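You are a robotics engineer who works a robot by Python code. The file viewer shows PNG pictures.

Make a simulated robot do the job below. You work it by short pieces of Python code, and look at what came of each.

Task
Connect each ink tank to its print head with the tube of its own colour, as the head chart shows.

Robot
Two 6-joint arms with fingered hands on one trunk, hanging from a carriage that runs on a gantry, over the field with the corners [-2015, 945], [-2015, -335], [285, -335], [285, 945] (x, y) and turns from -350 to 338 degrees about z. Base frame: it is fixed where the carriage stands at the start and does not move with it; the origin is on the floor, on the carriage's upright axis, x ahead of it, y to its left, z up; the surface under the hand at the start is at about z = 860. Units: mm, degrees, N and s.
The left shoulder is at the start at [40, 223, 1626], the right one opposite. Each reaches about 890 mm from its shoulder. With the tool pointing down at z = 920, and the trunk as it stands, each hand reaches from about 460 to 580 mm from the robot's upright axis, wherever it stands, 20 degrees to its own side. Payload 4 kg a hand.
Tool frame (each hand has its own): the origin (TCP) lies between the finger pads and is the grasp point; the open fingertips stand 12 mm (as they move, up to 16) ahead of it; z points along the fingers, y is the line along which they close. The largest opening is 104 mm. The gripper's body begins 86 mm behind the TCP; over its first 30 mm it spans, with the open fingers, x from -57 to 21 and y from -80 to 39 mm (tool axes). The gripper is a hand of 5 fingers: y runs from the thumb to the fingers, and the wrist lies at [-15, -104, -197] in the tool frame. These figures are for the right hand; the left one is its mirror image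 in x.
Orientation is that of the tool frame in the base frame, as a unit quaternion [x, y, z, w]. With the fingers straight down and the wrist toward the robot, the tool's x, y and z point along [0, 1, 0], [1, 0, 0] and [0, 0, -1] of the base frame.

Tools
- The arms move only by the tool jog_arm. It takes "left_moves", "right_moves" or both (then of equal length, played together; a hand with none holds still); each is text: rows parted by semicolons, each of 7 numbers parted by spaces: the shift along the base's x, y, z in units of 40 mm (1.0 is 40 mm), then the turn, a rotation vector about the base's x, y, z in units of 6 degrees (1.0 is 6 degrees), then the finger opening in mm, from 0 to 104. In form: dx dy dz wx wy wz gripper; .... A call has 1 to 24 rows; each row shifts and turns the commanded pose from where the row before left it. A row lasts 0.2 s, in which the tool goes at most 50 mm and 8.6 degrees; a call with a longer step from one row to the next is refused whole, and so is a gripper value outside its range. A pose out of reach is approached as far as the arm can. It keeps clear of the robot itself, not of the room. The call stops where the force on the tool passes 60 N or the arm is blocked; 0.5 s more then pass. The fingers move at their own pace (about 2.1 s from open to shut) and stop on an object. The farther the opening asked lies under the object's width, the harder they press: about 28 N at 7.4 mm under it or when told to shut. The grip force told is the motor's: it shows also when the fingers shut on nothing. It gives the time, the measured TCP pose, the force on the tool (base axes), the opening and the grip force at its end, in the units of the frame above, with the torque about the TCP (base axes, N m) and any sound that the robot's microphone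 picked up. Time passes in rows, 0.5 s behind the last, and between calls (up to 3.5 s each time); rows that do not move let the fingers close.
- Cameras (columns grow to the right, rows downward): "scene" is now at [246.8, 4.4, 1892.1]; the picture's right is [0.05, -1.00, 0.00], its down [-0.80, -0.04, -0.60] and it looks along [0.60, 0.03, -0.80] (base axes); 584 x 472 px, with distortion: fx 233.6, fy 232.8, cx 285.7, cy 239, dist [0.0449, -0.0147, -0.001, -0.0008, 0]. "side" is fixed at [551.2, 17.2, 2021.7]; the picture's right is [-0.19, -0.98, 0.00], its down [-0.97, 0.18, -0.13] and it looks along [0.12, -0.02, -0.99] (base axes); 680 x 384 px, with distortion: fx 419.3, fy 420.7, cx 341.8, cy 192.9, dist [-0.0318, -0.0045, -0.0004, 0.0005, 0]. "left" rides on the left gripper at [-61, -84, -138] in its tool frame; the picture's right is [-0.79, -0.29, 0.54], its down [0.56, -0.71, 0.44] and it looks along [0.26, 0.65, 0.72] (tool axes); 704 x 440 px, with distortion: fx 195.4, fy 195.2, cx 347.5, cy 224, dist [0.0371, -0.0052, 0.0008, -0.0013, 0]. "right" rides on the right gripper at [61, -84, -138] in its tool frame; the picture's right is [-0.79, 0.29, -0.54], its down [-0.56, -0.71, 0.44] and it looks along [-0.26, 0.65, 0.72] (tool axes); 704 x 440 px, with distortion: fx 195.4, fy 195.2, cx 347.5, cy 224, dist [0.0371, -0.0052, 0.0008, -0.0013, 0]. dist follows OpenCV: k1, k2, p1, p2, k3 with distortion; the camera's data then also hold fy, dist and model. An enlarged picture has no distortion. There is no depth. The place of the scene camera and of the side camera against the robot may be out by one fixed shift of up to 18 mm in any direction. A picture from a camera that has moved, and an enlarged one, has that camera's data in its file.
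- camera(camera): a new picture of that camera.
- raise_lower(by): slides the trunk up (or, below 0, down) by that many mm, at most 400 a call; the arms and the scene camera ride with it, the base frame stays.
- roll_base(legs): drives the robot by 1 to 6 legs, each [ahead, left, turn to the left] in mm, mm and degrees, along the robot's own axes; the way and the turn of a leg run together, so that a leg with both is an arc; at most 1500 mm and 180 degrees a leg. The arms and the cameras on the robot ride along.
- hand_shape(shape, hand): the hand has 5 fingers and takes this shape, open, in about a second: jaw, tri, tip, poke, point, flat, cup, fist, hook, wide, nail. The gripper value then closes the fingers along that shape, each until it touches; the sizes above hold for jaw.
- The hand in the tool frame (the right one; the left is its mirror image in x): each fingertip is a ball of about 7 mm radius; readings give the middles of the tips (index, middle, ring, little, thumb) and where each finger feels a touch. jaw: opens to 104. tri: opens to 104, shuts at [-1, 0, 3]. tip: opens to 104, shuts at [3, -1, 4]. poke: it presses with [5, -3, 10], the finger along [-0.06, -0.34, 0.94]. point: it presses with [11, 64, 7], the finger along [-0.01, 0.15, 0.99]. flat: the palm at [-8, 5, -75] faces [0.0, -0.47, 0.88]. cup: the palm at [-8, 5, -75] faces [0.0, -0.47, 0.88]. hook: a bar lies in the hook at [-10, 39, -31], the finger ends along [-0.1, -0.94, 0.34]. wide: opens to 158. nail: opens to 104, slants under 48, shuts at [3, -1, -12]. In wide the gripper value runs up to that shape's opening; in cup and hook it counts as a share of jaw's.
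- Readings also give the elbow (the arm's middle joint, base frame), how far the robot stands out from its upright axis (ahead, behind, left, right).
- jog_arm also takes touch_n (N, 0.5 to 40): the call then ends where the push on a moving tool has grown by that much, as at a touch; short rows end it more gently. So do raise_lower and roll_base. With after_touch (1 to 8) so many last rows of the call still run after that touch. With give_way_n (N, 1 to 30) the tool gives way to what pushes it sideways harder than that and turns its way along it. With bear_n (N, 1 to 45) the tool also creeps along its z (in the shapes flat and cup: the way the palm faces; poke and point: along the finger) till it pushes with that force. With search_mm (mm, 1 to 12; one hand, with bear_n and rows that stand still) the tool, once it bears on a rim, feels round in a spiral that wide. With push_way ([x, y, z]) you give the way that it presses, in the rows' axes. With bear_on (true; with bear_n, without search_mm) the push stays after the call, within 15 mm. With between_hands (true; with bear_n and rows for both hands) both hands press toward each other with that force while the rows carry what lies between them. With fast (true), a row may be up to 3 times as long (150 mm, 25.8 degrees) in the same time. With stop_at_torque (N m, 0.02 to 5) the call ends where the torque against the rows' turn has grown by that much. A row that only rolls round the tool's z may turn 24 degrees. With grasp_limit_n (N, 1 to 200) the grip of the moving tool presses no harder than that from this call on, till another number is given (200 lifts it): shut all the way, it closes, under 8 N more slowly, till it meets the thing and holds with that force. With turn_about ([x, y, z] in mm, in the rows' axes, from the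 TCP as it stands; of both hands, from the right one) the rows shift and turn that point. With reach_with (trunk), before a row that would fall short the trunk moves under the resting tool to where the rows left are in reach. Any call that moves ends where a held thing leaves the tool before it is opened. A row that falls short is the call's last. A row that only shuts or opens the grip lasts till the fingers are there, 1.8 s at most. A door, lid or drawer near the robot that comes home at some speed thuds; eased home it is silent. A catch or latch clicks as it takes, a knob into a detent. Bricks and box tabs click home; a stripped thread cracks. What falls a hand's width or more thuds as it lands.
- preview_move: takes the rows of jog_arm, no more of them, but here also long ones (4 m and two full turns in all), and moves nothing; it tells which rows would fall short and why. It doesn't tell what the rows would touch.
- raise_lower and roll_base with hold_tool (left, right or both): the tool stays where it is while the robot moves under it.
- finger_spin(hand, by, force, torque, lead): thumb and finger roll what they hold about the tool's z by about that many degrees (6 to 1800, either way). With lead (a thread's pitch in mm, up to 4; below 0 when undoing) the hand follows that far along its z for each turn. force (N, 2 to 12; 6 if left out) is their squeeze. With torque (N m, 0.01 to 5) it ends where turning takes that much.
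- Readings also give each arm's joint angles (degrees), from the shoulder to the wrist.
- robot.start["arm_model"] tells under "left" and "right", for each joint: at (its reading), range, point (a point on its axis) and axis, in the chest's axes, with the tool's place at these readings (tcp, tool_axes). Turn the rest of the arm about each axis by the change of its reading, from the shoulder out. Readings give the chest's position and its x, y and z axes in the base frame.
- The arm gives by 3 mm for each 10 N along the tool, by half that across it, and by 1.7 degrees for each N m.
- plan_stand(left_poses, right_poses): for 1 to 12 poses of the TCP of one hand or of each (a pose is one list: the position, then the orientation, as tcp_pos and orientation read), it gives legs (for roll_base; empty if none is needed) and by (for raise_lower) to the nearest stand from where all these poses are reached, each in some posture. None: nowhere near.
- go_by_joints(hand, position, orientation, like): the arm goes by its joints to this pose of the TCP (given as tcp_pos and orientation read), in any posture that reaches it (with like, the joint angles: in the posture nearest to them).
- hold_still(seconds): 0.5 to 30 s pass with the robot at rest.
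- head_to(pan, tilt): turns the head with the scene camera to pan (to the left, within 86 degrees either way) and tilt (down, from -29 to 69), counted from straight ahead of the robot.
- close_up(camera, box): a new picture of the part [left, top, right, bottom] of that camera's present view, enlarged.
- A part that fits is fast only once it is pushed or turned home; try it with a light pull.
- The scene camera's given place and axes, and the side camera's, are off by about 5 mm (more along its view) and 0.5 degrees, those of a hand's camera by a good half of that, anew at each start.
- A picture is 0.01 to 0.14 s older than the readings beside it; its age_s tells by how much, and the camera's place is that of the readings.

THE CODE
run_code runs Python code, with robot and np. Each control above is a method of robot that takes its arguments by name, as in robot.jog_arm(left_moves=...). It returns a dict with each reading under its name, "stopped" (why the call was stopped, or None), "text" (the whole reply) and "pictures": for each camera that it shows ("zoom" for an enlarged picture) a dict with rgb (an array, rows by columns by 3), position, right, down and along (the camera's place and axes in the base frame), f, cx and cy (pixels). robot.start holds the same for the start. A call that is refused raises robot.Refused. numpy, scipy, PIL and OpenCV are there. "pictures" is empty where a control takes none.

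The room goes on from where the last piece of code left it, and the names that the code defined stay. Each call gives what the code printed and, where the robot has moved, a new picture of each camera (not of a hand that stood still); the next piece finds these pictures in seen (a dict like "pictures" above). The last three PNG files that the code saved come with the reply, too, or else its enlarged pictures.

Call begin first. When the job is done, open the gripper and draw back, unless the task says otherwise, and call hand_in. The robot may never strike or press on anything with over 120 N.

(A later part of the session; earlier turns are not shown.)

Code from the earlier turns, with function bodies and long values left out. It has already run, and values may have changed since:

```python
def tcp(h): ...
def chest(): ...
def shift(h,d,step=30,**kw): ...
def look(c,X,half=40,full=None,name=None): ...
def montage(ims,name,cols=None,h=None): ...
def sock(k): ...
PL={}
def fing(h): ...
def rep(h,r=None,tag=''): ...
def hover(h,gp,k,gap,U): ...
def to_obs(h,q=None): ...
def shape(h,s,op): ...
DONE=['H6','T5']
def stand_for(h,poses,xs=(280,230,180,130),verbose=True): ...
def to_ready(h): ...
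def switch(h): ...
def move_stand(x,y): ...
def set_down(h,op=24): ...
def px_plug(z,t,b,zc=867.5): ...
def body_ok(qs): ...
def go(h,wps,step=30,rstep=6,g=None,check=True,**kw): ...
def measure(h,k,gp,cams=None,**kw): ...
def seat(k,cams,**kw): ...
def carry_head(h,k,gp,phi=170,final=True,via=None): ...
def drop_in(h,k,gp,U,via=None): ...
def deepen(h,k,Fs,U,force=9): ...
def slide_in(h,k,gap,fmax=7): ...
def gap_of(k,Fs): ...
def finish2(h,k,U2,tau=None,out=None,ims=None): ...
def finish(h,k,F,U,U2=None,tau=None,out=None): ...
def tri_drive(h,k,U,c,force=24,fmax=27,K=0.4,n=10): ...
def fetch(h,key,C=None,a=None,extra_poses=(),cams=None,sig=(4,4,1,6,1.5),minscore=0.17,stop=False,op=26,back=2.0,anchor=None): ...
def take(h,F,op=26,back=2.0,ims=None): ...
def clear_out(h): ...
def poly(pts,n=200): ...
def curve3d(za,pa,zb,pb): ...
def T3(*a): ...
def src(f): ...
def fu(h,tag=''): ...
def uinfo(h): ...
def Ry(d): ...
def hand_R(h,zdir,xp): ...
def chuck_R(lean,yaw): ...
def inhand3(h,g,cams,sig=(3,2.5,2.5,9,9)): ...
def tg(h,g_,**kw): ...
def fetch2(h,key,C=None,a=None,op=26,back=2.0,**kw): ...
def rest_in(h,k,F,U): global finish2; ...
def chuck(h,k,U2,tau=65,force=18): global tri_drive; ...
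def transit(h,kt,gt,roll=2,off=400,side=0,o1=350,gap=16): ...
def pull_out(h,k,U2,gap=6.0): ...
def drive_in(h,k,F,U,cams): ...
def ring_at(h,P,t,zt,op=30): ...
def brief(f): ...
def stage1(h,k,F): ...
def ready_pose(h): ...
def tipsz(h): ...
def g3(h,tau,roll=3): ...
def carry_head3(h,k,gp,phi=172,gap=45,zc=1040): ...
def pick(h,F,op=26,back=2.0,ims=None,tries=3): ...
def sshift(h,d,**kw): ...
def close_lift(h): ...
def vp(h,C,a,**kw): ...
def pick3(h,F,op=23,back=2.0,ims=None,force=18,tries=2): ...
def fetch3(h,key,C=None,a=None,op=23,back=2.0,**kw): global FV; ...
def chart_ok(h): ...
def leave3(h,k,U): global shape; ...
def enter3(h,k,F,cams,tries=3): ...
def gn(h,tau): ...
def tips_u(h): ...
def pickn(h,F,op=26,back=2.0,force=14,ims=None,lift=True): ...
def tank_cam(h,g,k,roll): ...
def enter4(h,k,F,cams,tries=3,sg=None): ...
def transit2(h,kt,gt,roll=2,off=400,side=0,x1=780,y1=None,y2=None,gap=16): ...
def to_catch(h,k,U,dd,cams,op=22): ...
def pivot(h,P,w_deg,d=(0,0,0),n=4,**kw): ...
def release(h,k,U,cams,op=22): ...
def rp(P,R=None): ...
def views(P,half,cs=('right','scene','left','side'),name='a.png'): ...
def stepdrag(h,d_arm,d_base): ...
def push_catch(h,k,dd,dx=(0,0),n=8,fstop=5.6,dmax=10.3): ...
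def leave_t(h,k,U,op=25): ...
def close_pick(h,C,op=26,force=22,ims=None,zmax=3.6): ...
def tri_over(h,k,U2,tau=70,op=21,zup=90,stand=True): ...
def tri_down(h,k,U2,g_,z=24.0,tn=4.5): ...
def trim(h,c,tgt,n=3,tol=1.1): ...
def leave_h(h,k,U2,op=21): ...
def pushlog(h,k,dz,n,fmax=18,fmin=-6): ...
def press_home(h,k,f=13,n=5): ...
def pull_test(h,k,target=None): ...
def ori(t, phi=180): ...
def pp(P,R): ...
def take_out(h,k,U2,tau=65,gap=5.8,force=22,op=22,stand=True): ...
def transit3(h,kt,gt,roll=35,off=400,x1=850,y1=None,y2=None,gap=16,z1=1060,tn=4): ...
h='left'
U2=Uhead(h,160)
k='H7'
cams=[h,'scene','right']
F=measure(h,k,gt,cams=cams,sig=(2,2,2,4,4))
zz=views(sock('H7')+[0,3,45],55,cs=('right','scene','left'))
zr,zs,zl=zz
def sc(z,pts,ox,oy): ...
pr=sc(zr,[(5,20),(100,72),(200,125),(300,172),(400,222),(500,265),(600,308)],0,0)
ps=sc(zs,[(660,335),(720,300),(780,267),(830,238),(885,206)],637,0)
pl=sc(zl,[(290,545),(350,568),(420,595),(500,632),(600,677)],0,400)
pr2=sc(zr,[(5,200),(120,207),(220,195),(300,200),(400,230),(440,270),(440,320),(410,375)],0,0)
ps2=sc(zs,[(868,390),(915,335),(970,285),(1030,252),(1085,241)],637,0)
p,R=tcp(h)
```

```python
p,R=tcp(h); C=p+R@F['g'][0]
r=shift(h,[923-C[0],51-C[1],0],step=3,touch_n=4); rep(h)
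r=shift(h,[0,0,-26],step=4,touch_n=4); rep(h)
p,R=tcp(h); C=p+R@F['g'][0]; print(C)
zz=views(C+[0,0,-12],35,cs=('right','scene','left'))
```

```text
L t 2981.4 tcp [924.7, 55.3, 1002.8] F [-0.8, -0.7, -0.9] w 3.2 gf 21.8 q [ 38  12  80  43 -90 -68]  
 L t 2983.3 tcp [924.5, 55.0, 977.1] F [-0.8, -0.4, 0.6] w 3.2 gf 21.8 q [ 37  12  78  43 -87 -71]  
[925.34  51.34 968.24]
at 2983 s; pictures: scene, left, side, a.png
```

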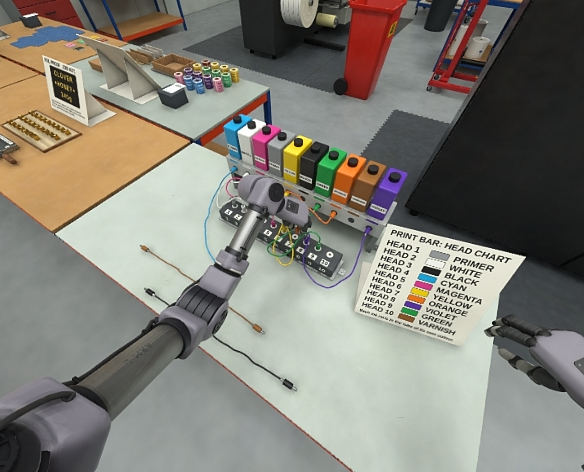

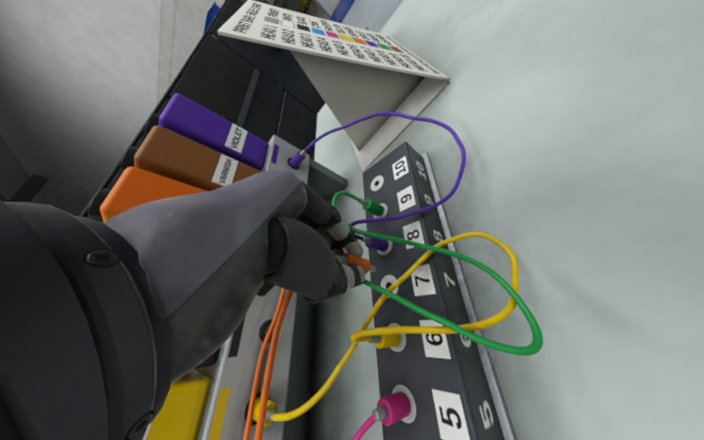

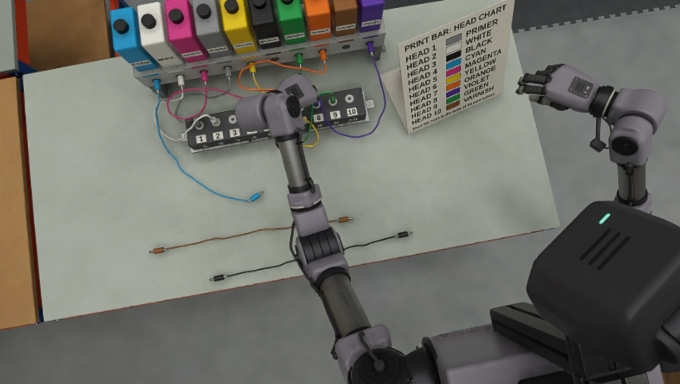

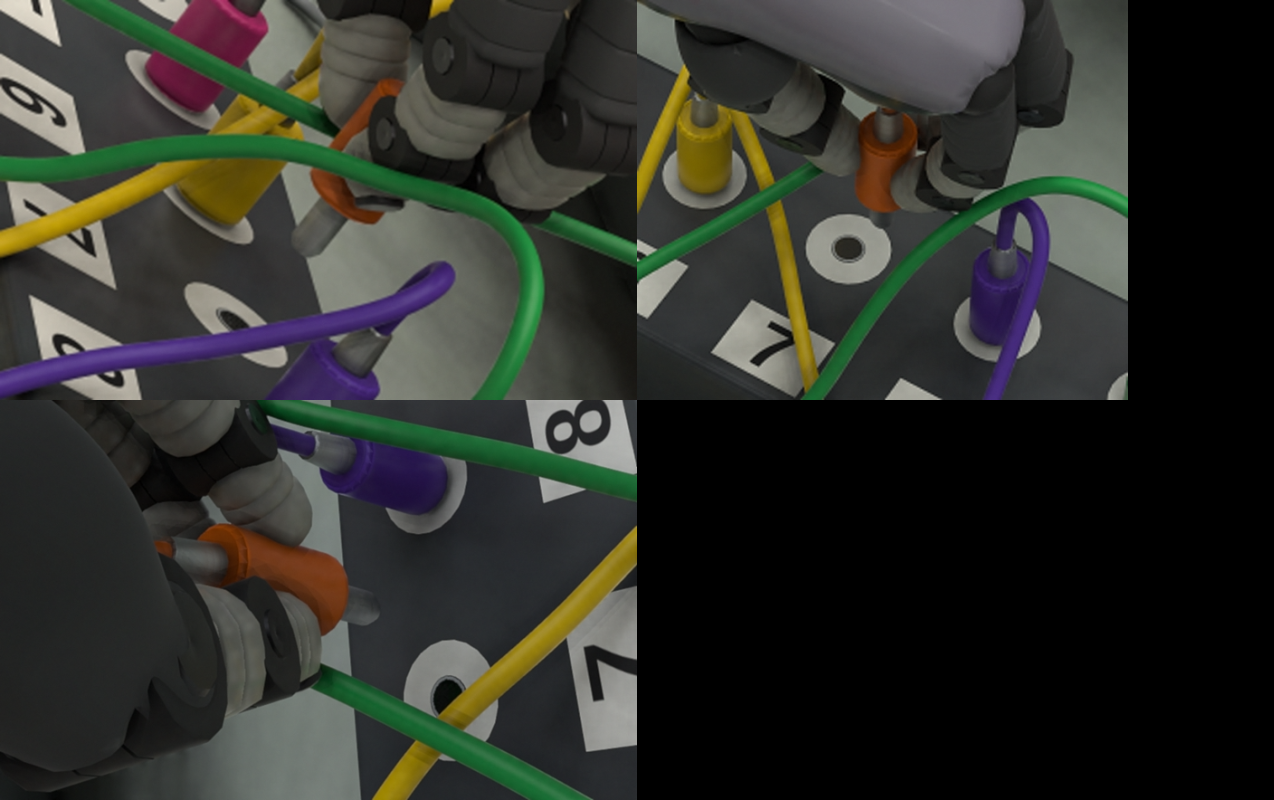

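```python
p,R=tcp(h); C=p+R@F['g'][0]; S=sock('H7')
r=shift(h,[S[0]-C[0],S[1]-C[1],0],step=3,touch_n=4); rep(h)
r=shift(h,[0,0,-12],step=3,touch_n=4); rep(h)
F=measure(h,k,F['g'],cams=cams,sig=(2,2,2,4,5))
p,R=tcp(h); C=p+R@F['g'][0]; print(C)
zz=views(C+[0,0,-12],30,cs=('right','scene','left'))
```

```text
L t 2984.9 tcp [931.8, 69.7, 977.1] F [-0.6, 0.2, -0.4] w 3.2 gf 21.7 q [ 39  13  74  44 -87 -73]  
 L t 2986.1 tcp [933.4, 69.1, 964.9] F [0.7, 0.3, 0.6] w 3.2 gf 22.1 q [ 39  13  72  44 -85 -74]  
[('left', [0.8, -0.3, 1.3], ['H7', 'H10']), ('scene', [0.2, 0.1, 0.1], ['H7', 'H4', 'H10']), ('right', [-0.1, -0.6, -2.1], ['H7', 'H4', 'H10'])]
meas lat [3.55 1.03 0.  ] gap 15.7 axis [ 0.02  0.01 -1.  ] ang 1.4 score [0.27, 0.28, 0.34] | inhand [  7.78   4.13 -20.24] [  2.83 -45.6 ]
[935.69  66.48 956.15]
at 2986 s; pictures: scene, left, side, a.png
```

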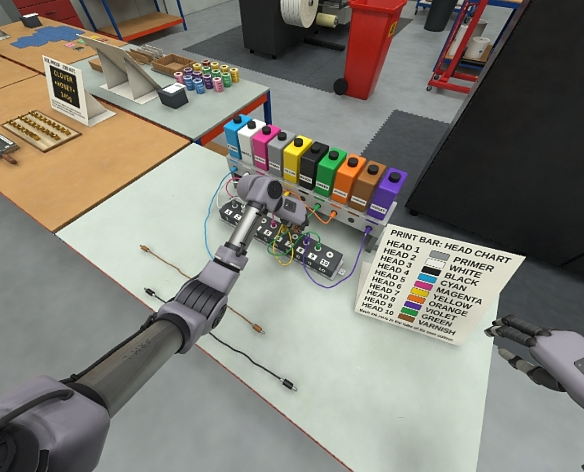

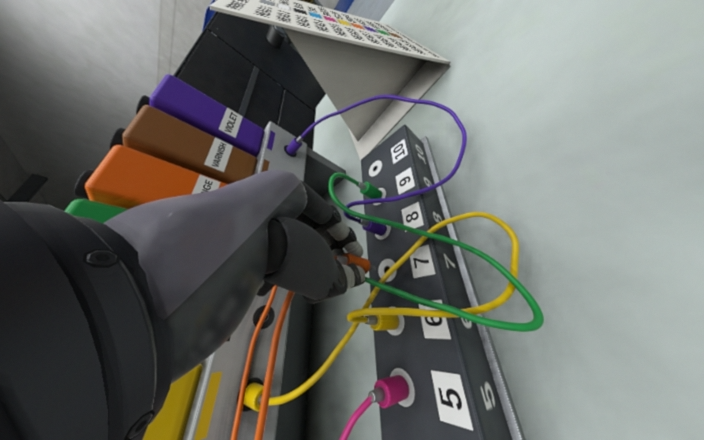

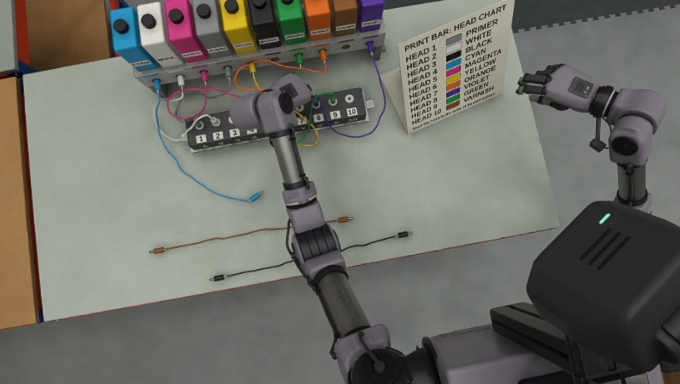

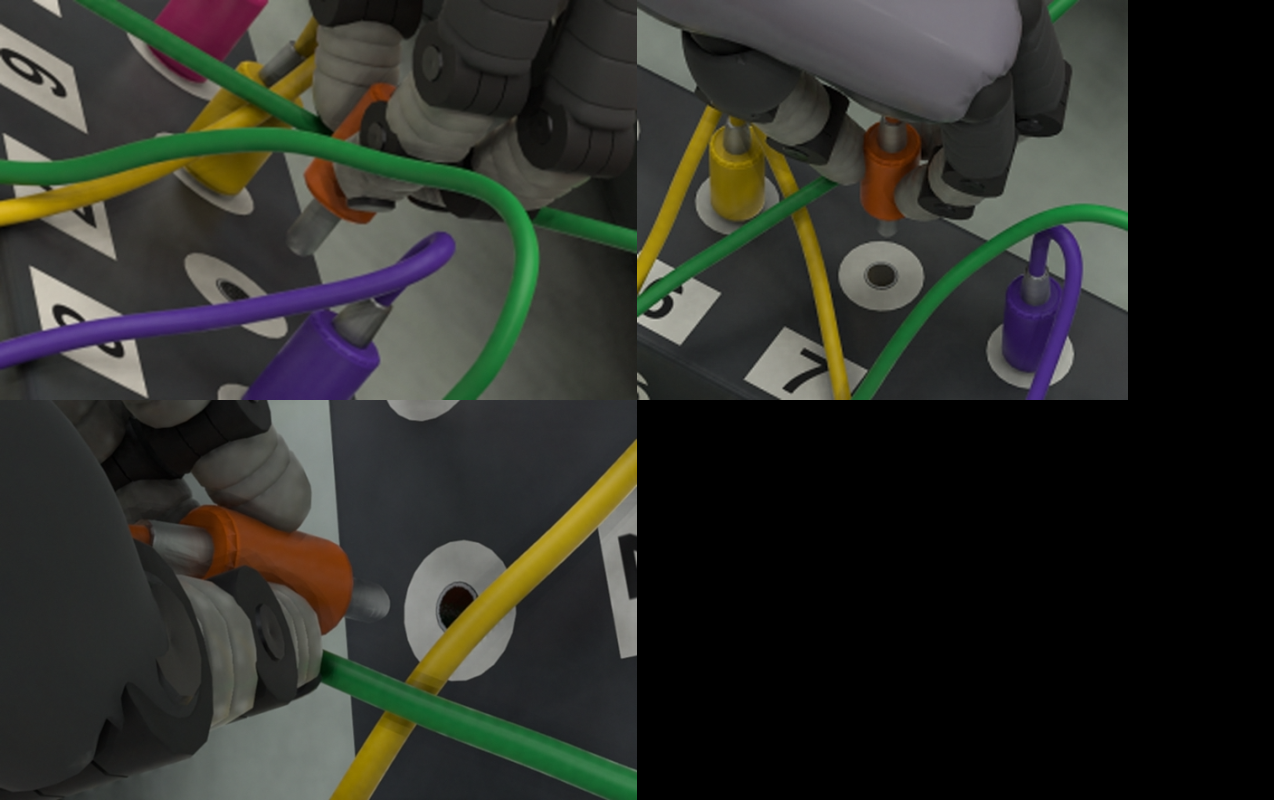

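```python
ok,F=drive_in(h,'H7',F,U2,cams); print(ok,DONE)
```

```text
[('left', [1.1, 0.7, 0.3], ['H7', 'H10']), ('scene', [0.1, 0.1, 0.1], ['H7', 'H4', 'H10']), ('right', [-0.0, -0.6, -2.1], ['H7', 'H4', 'H10'])]
meas lat [-0.4  1.3  0. ] gap 5.9 axis [-0.  0. -1.] ang 0.1 score [0.3, 0.32, 0.26] | inhand [  6.9    5.54 -21.09] [  2.98 -45.9 ]
[('left', [1.2, 1.0, 0.5], ['H7', 'H10']), ('scene', [0.2, 0.1, 0.1], ['H7', 'H4', 'H10']), ('right', [-0.1, -0.6, -2.1], ['H7', 'H4', 'H10'])]
meas lat [-0.4  0.1  0. ] gap 3.1 axis [-0.01  0.   -1.  ] ang 0.4 score [0.28, 0.3, 0.24] | inhand [  6.81   5.2  -19.29] [  2.93 -45.53]
slide L t 2990.1 tcp [931.1, 67.4, 944.0] F [-0.3, 0.3, 0.0] w 3.2 gf 21.6 q [ 39  12  68  44 -84 -75] touch row 10 
depth 4.7 M [20.  0.  0.]
  push fa 19.6 fu 3.9 ft 2.5 | back 15.3 u 0.6 t -1.7 | Mu 31 Mt -69 | th [1.8, -8.7, 3.2] touch xx--x gf 24  
  push fa 17.6 fu 3.6 ft 1.1 | back 11.0 u 0.8 t -2.0 | Mu -27 Mt -55 | th [2.9, -8.8, 2.9] touch xx--x gf 23 ['heard: snap'] 
snap True
  eased 10.0
True ['H6', 'T5', 'H8', 'T10', 'H9', 'T7', 'T4', 'H1', 'T2', 'H2', 'T3', 'H5', 'T1', 'T8', 'H7']
at 2998 s; pictures: scene, left, side, a.png
```

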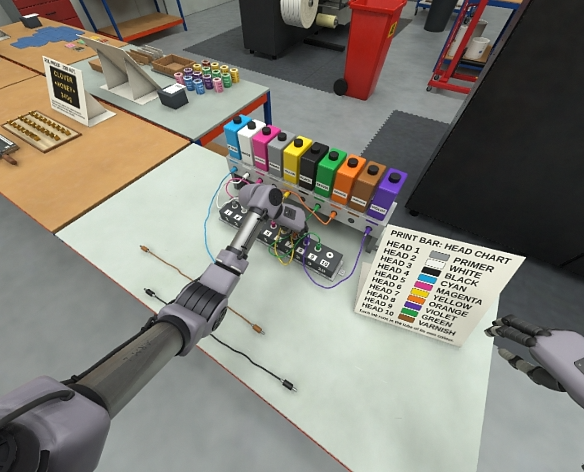

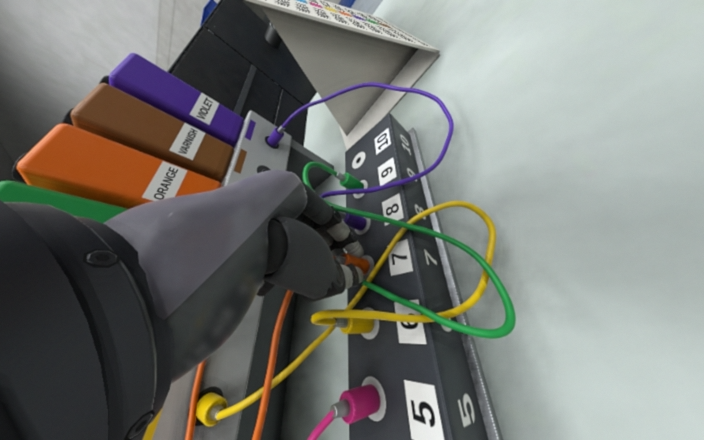

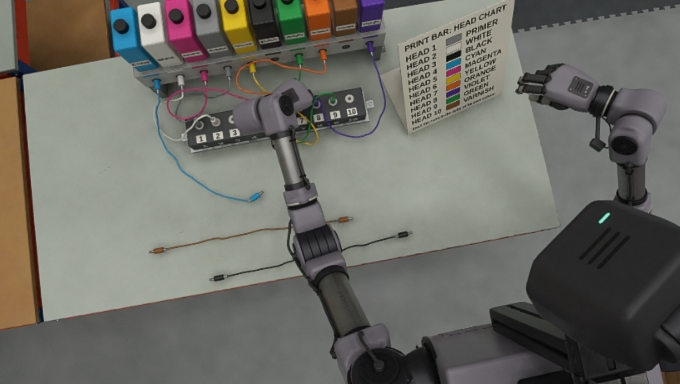

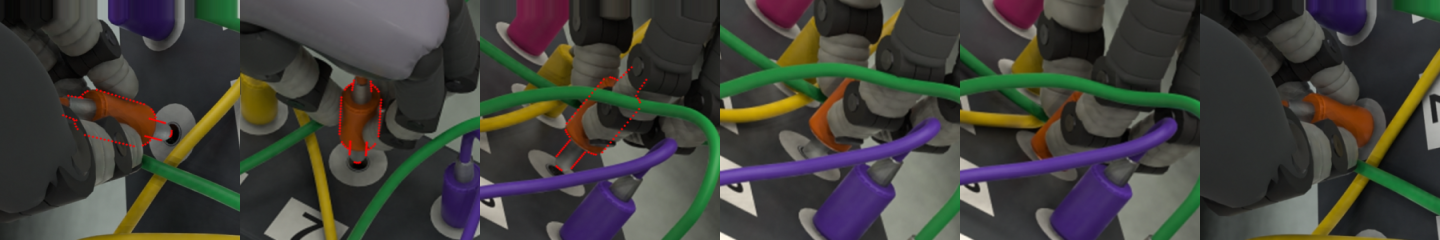

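```python
s_=leave_h(h,'H7',U2); print(s_)
```

```text
open L t 3000.4 tcp [929.4, 67.7, 935.9] F [-1.5, -0.4, 1.4] w 19.4 gf 0.7 q [ 38  12  68  44 -82 -76]  
 L t 3002.8 tcp [927.1, 66.9, 957.7] F [0.1, 0.5, -0.1] w 20.8 gf 0.1 q [ 38  13  72  45 -86 -73]  
H7 shoulder gap -0.4 lat [ 0.05 -0.86  0.  ] axis [ 0.04  0.01 -1.  ] [0.31, 0.28]
 L t 3004.7 tcp [927.6, 65.9, 993.3] F [0.0, -0.9, 0.0] w 21.2 gf 0.0 q [ 40  13  76  45 -90 -70]  
 L t 3006.8 tcp [917.3, 62.0, 1033.5] F [0.4, 0.4, -0.3] w 21.2 gf 0.0 q [ 40  14  83  46 -95 -65]  
None
at 3007 s; pictures: scene, left, side, a.png
```

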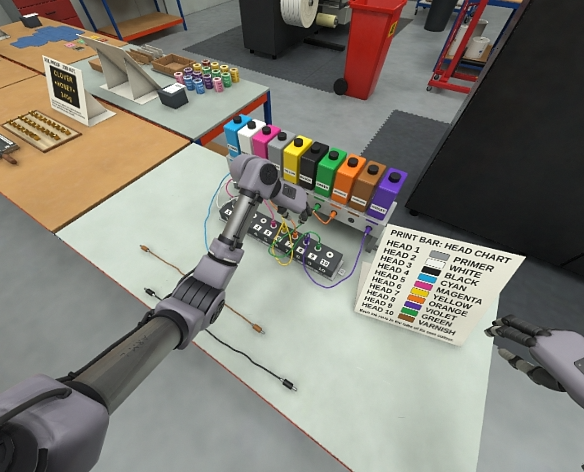

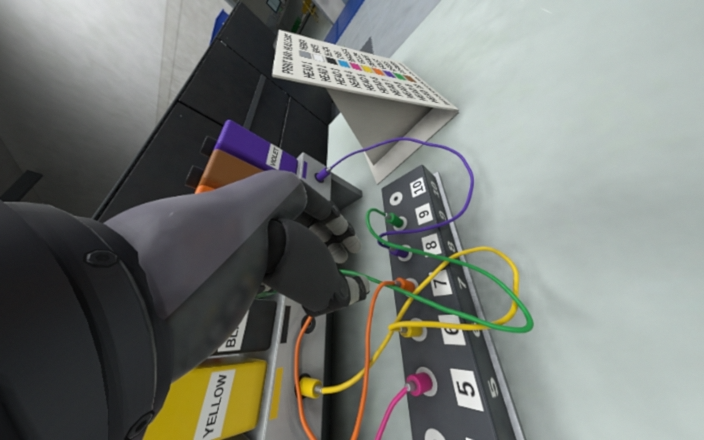

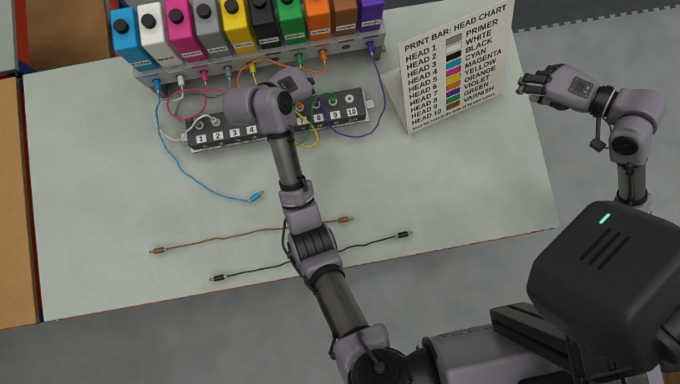

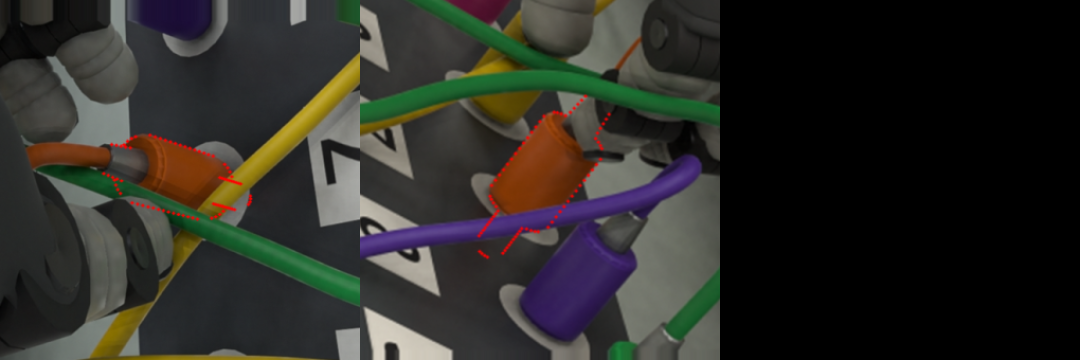

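```python
clear_out(h); rep(h)
zz=[look('side',[930,130,930],330),look('scene',[930,130,930],330)]
montage([z['rgb'] for z in zz],'a.png',2,h=520)
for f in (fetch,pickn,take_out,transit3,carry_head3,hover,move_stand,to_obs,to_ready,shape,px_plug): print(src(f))
```

```text
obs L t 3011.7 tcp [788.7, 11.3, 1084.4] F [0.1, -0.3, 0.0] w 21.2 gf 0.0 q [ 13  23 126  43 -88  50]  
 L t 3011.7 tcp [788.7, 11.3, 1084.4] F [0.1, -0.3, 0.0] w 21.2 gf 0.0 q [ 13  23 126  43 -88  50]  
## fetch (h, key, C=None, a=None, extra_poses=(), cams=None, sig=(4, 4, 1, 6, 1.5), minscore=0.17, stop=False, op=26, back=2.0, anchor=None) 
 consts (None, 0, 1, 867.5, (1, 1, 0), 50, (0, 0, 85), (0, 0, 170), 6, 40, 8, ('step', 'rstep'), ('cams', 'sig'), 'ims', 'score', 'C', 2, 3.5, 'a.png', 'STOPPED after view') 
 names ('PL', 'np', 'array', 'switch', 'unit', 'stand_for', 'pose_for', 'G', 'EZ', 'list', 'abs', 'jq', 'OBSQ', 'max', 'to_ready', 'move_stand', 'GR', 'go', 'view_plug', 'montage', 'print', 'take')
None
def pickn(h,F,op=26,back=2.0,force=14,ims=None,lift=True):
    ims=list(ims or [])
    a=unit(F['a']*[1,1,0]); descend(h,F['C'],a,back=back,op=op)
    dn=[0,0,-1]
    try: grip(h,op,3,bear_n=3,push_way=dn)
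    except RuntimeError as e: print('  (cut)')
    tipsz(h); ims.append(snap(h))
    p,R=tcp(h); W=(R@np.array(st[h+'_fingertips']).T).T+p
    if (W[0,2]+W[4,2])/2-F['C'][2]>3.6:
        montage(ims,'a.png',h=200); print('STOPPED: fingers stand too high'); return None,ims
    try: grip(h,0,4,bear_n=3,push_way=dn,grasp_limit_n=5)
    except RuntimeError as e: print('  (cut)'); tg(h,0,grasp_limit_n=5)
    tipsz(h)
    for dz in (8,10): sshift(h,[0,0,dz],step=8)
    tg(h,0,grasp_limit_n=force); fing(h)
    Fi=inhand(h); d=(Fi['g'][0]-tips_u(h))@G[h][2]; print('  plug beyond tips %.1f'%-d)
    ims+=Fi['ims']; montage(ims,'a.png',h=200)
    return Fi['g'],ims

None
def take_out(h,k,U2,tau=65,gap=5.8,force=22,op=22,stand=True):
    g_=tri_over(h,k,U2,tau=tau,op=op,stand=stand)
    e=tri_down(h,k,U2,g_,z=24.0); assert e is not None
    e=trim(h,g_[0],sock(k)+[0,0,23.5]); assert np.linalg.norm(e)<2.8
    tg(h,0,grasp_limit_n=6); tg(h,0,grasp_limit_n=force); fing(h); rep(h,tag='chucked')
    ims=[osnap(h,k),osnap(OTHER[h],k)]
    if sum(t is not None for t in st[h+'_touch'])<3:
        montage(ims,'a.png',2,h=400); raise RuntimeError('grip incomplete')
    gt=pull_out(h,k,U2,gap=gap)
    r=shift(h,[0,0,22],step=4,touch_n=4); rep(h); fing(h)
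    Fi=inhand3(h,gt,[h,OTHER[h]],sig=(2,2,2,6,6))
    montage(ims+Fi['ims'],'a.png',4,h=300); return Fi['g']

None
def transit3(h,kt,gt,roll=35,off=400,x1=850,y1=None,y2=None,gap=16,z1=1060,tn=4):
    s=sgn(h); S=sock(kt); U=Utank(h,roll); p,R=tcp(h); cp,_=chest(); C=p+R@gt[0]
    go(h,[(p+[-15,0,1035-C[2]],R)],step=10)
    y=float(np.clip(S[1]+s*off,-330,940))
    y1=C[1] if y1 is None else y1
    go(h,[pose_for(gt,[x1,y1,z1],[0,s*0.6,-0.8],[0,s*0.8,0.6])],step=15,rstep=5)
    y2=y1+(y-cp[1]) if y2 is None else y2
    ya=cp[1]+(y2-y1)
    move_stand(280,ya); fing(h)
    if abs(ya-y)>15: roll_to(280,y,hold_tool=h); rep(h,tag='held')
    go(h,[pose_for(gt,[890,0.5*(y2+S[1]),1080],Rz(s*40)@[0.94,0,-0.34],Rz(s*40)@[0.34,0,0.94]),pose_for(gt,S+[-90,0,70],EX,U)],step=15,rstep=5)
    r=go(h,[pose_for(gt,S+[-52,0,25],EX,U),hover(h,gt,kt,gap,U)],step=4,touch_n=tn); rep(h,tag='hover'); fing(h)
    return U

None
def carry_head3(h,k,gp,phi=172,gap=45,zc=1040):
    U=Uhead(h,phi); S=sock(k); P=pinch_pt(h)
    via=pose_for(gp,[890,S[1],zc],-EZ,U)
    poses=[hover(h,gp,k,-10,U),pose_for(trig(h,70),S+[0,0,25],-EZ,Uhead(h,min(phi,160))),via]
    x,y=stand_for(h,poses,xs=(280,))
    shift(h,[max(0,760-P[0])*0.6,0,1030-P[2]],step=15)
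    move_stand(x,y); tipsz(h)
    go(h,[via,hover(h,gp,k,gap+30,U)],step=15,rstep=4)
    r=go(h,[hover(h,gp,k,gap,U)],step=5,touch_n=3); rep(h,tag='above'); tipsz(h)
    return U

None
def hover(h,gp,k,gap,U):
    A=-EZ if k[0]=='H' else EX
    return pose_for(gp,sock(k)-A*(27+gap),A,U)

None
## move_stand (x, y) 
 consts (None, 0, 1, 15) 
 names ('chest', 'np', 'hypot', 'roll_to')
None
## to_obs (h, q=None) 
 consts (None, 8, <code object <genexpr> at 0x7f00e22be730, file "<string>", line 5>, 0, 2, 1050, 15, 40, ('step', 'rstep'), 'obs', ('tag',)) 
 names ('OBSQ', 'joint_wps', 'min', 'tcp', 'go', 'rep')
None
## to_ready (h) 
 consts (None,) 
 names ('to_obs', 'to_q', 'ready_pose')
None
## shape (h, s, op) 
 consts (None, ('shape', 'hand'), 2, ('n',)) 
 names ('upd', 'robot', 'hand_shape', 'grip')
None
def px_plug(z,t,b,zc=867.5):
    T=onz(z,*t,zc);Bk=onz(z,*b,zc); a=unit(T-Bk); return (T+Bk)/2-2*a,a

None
at 3012 s; pictures: scene, left, side, a.png
```

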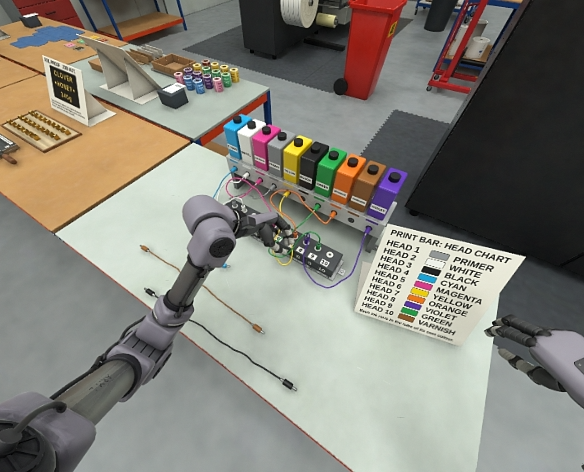

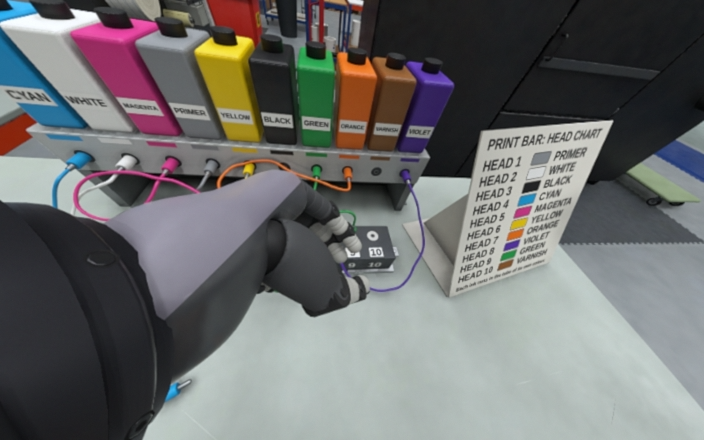

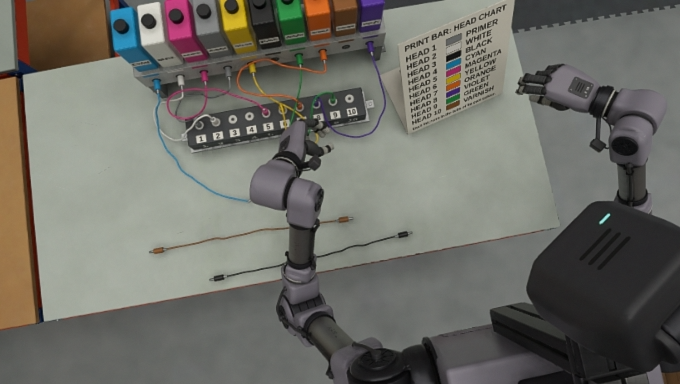

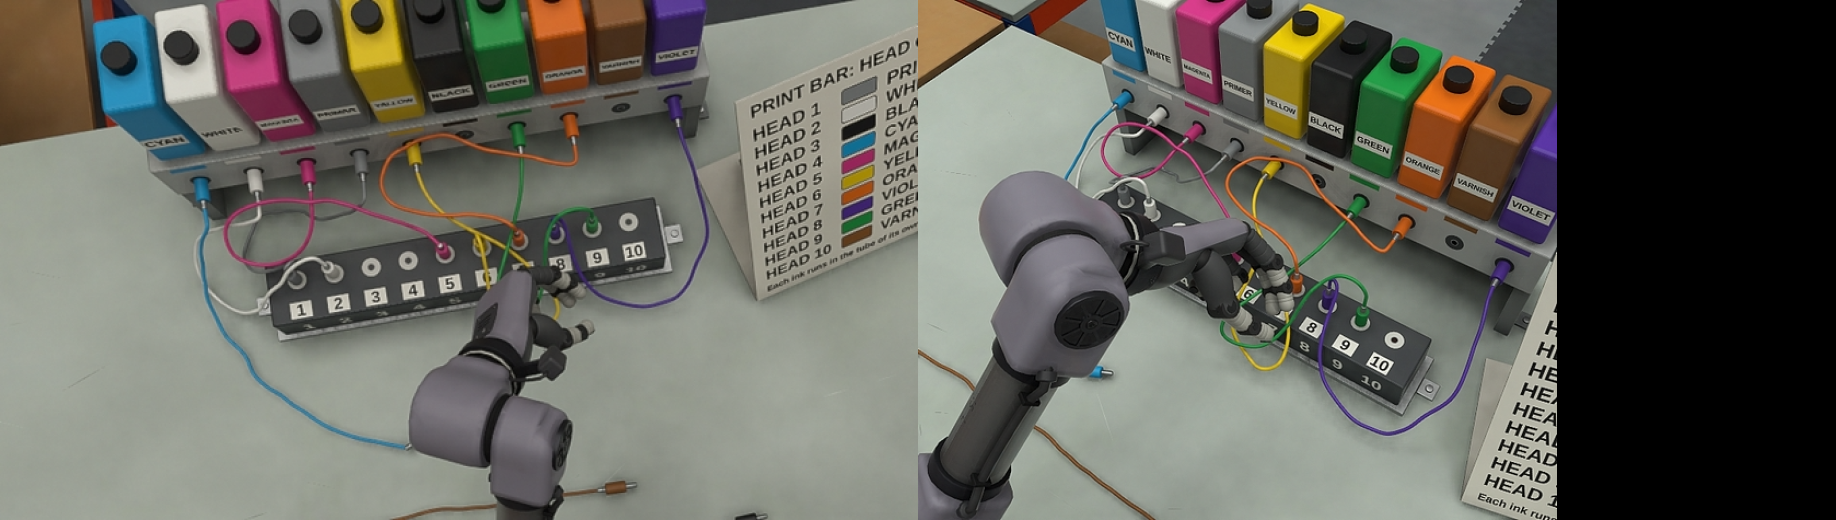

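```python
print(PL['brownL'],PL['brownR'],PL['blackL'],PL['blackR'])
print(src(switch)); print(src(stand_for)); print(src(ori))
h='right'; shape(h,'nail',26)
FV=fetch(h,'brownL',stop=True,op=26)[0]
print(chest()[0],FV['C'],FV['a'])
```

```text
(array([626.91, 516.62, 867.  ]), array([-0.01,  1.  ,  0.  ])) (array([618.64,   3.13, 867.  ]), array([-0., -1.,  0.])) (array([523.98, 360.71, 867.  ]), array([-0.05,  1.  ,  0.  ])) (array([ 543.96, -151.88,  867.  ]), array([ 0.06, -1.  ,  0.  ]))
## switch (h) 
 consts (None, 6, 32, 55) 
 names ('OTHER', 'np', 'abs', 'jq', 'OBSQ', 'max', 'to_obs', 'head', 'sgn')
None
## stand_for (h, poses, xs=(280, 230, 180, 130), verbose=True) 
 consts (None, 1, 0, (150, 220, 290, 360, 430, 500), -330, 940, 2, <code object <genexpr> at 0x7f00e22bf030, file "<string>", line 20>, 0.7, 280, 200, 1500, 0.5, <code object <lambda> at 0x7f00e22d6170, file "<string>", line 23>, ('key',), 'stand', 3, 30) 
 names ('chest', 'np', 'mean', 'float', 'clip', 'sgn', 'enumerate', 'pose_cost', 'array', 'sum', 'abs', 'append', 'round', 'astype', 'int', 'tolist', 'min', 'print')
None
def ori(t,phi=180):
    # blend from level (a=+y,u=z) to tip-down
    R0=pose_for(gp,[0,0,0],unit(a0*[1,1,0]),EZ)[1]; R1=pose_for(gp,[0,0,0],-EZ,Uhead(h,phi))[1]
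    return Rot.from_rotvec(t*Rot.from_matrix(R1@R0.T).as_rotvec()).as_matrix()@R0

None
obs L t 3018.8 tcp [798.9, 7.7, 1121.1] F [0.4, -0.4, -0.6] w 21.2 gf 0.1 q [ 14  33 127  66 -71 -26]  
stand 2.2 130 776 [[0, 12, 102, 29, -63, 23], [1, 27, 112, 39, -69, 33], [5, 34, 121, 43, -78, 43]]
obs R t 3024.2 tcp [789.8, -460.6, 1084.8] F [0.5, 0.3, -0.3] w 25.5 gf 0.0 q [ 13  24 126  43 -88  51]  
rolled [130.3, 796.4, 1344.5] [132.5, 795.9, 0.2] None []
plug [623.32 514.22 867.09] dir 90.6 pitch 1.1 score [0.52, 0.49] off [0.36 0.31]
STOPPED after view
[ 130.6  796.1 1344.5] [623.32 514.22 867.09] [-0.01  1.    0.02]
at 3032 s; pictures: scene, right, left, side, a.png
```

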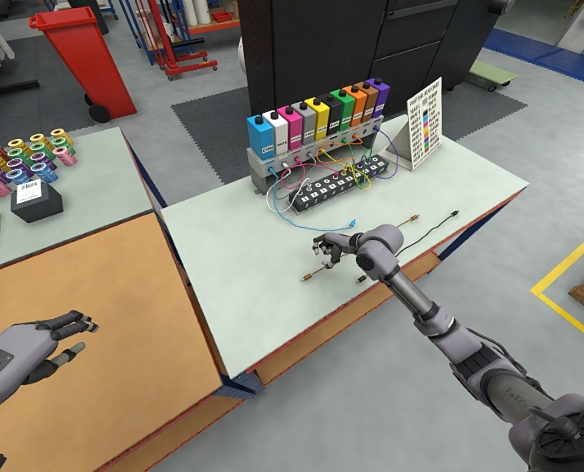

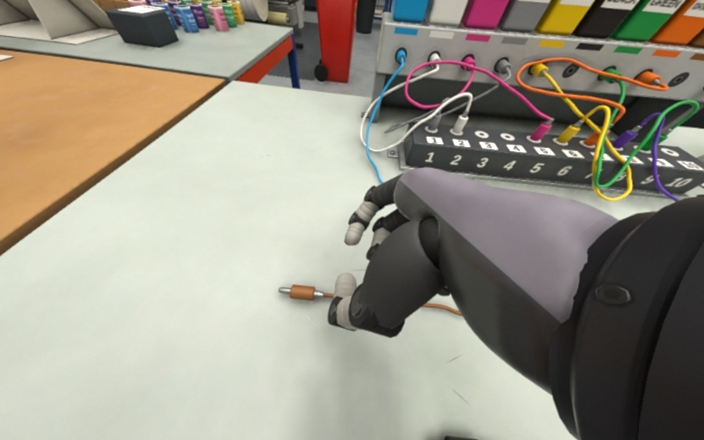

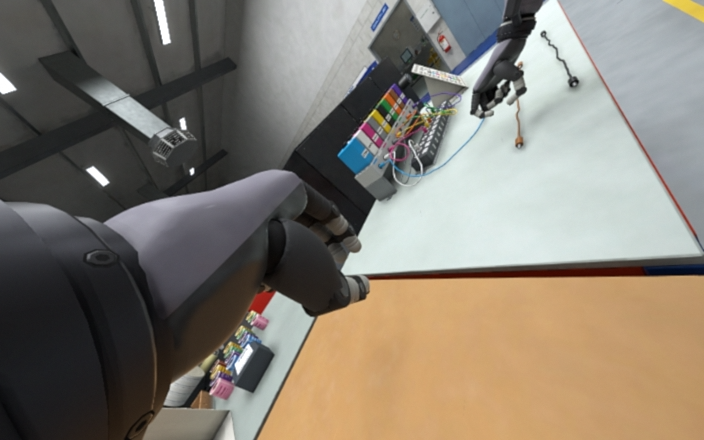

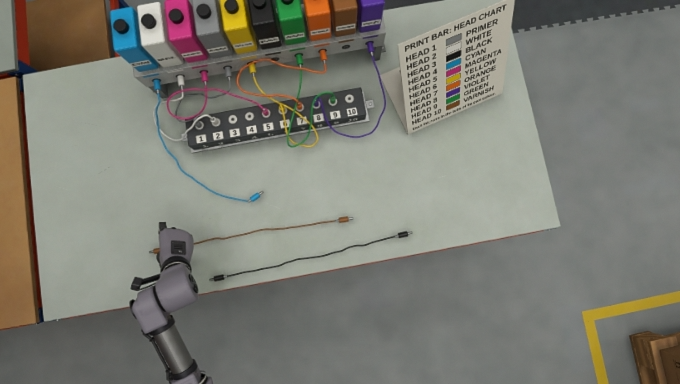

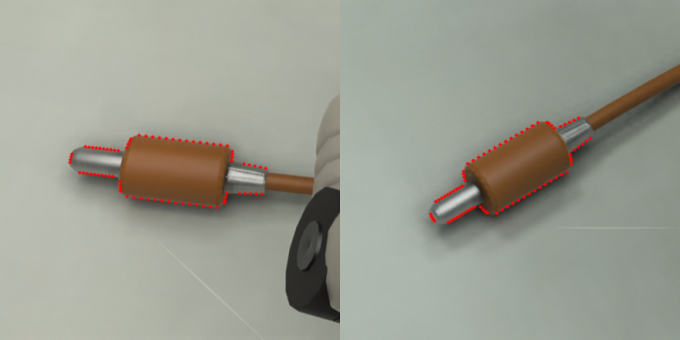

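```python
gp,ims=pickn(h,FV,op=25,ims=FV['ims'],force=24); print(gp)
```

```text
down R t 3036.2 tcp [624.3, 516.6, 856.1] F [-0.4, 0.3, 1.4] w 26.0 gf 0.1 q [ -1  17 102  33 -61  24] touch row 10 
  pinch-C [0.36 1.43 1.96]
  w 26.0 gf 0.1 idx [7.7, 19.0, -12.4] thumb [0.1, -19.7, -13.8] touch [None, [-3.7, -14.4, -5.5]] []
  tips z idx 868.7 mid 891.8 th 869.6 F [0.6, -0.8, 2.0] touch [False, True, False, False, True] w 25.9 gf 0.0
  tips z idx 869.1 mid 899.2 th 868.7 F [-1.3, 0.9, 4.3] touch [True, False, False, False, True] w 10.1 gf 5.1
  w 7.4 gf 10.8 idx [6.9, 8.2, -11.8] thumb [-0.9, -14.8, -13.5] touch [[4.2, 3.5, -12.2], [-0.4, -10.2, -12.3]] []
inhand dC(a,lat,u) [-0.13  0.64 -1.09] yaw,pitch [5.74 7.09] score [0.42, 0.29] off [ 1.13 -0.25]
  plug beyond tips 0.8
(array([  3.01,  -1.52, -11.84]), array([ 0.87, -0.31,  0.38]), array([ 0.39, -0.04, -0.92]))
at 3042 s; pictures: scene, right, side, a.png
```

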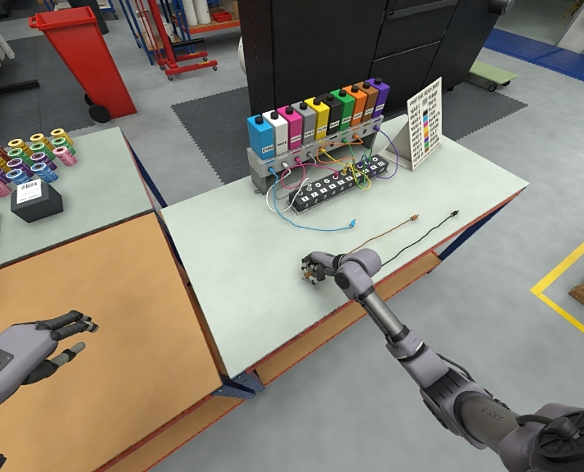

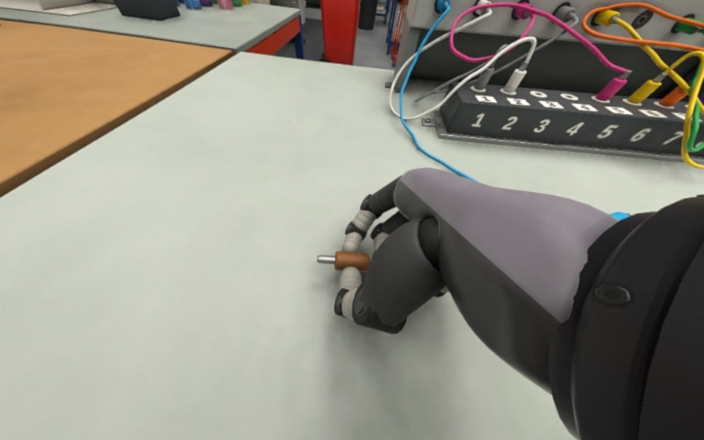

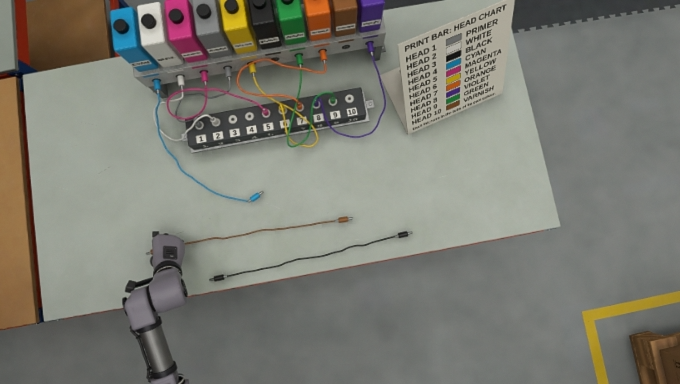

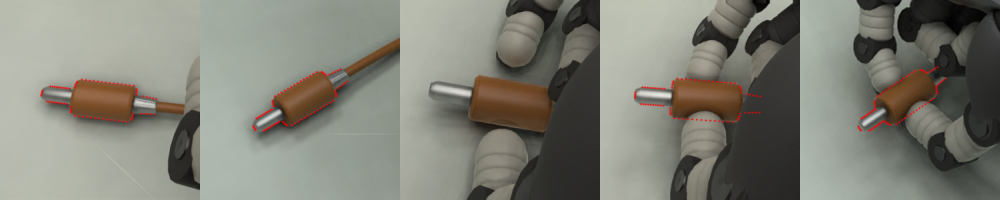

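```python
k='H4'
U=carry_head3(h,k,gp,phi=160,gap=40)
print(chest()[0])
zz=views(sock(k)+[0,0,45],70,cs=('right','scene','left','side'))
```

```text
stand 2.2 280 492 [[12, 12, 86, 67, -26, -116], [35, 11, 75, 40, -81, -77], [6, 14, 110, 42, -35, -85]]
rolled [280.0, 492.7, 1344.0] [280.1, 491.7, 0.2] None []
  tips z idx 1030.8 mid 1064.4 th 1030.2 F [-0.5, -0.2, 0.3] touch [True, False, False, False, True] w 7.4 gf 10.6
above R t 3057.1 tcp [945.9, 202.6, 979.3] F [-0.1, -0.2, -0.2] w 7.6 gf 10.9 q [  11   12   94   54  -29 -102]  
  tips z idx 980.4 mid 1009.1 th 978.9 F [-0.1, -0.2, -0.2] touch [True, False, False, False, True] w 7.6 gf 10.9
[ 281.3  492.2 1344.3]
at 3057 s; pictures: scene, right, left, side, a.png
```

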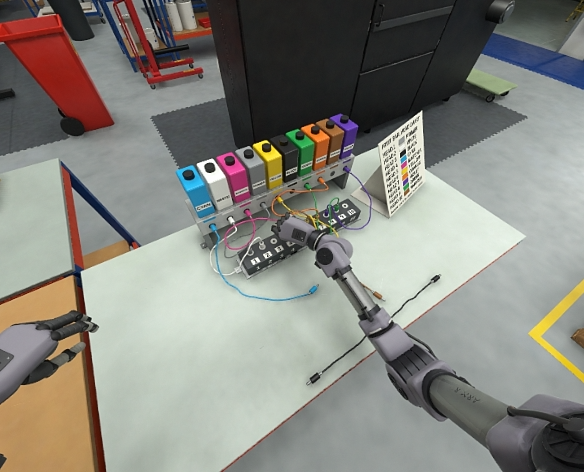

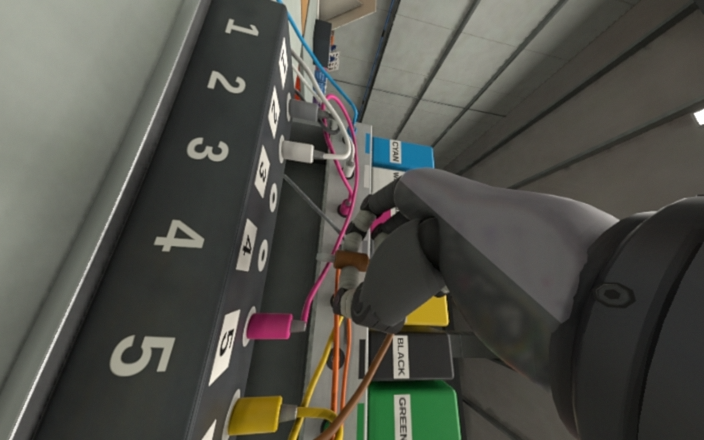

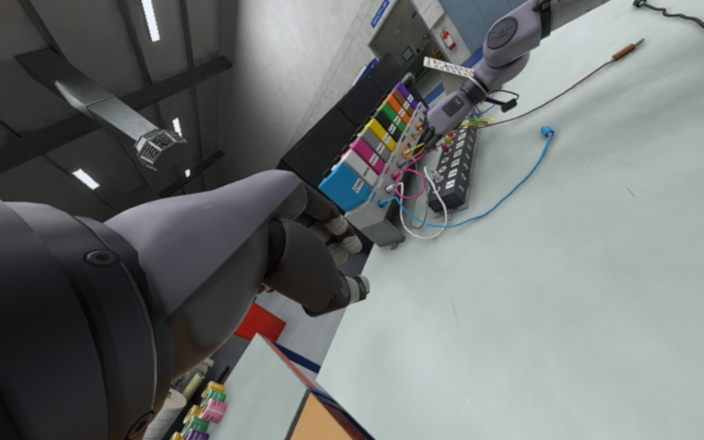

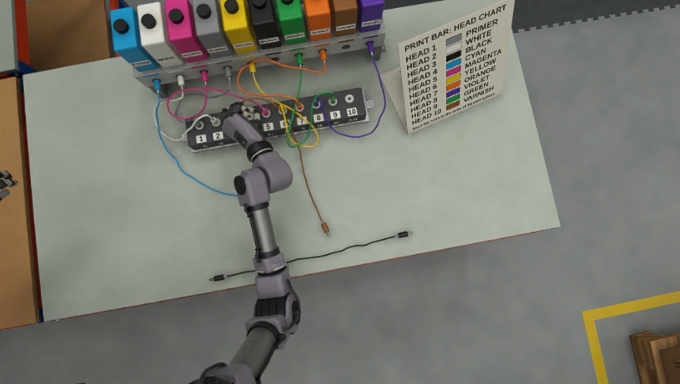

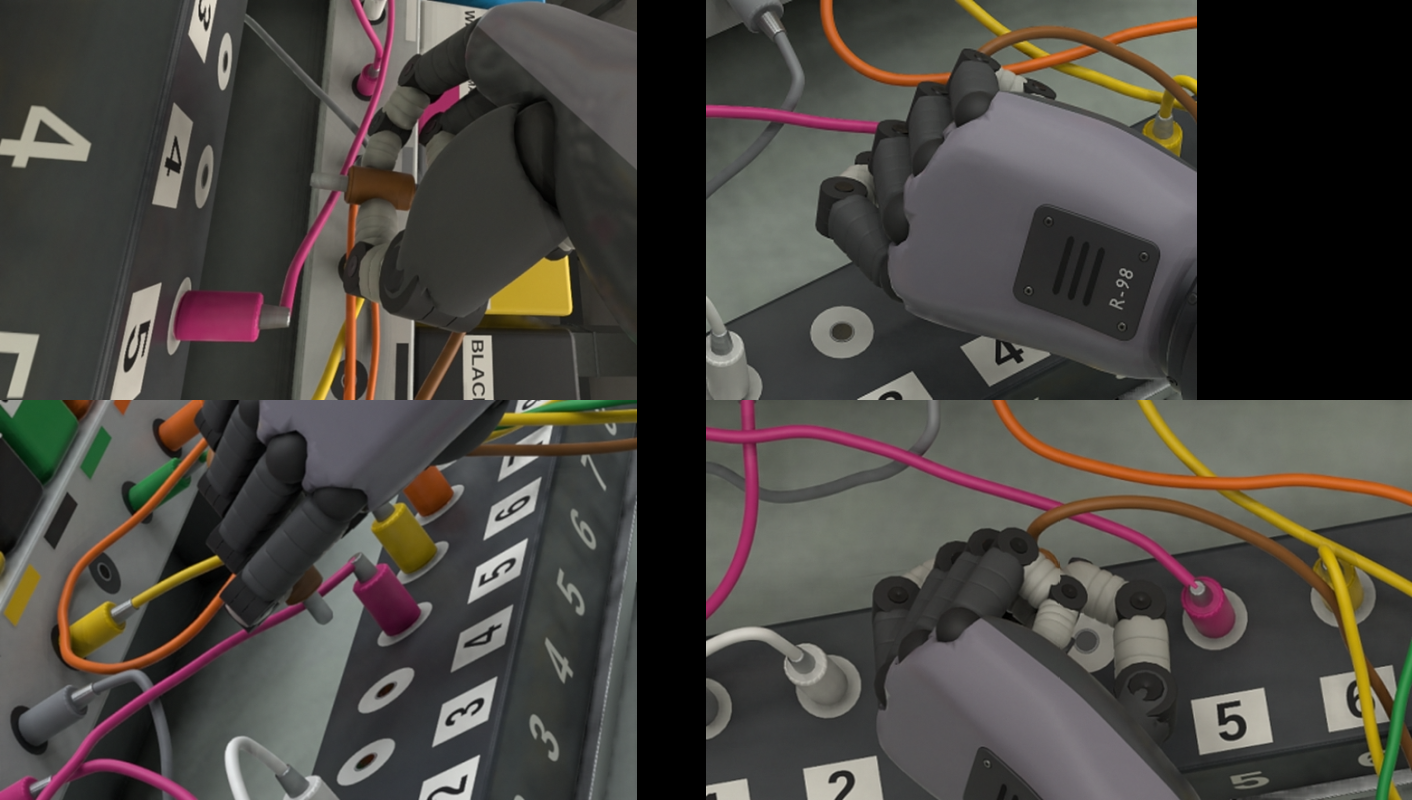

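```python
zz=views([860,90,930],110,cs=('right','scene','left','side'))
```

```text
at 3057 s; pictures: a.png
```

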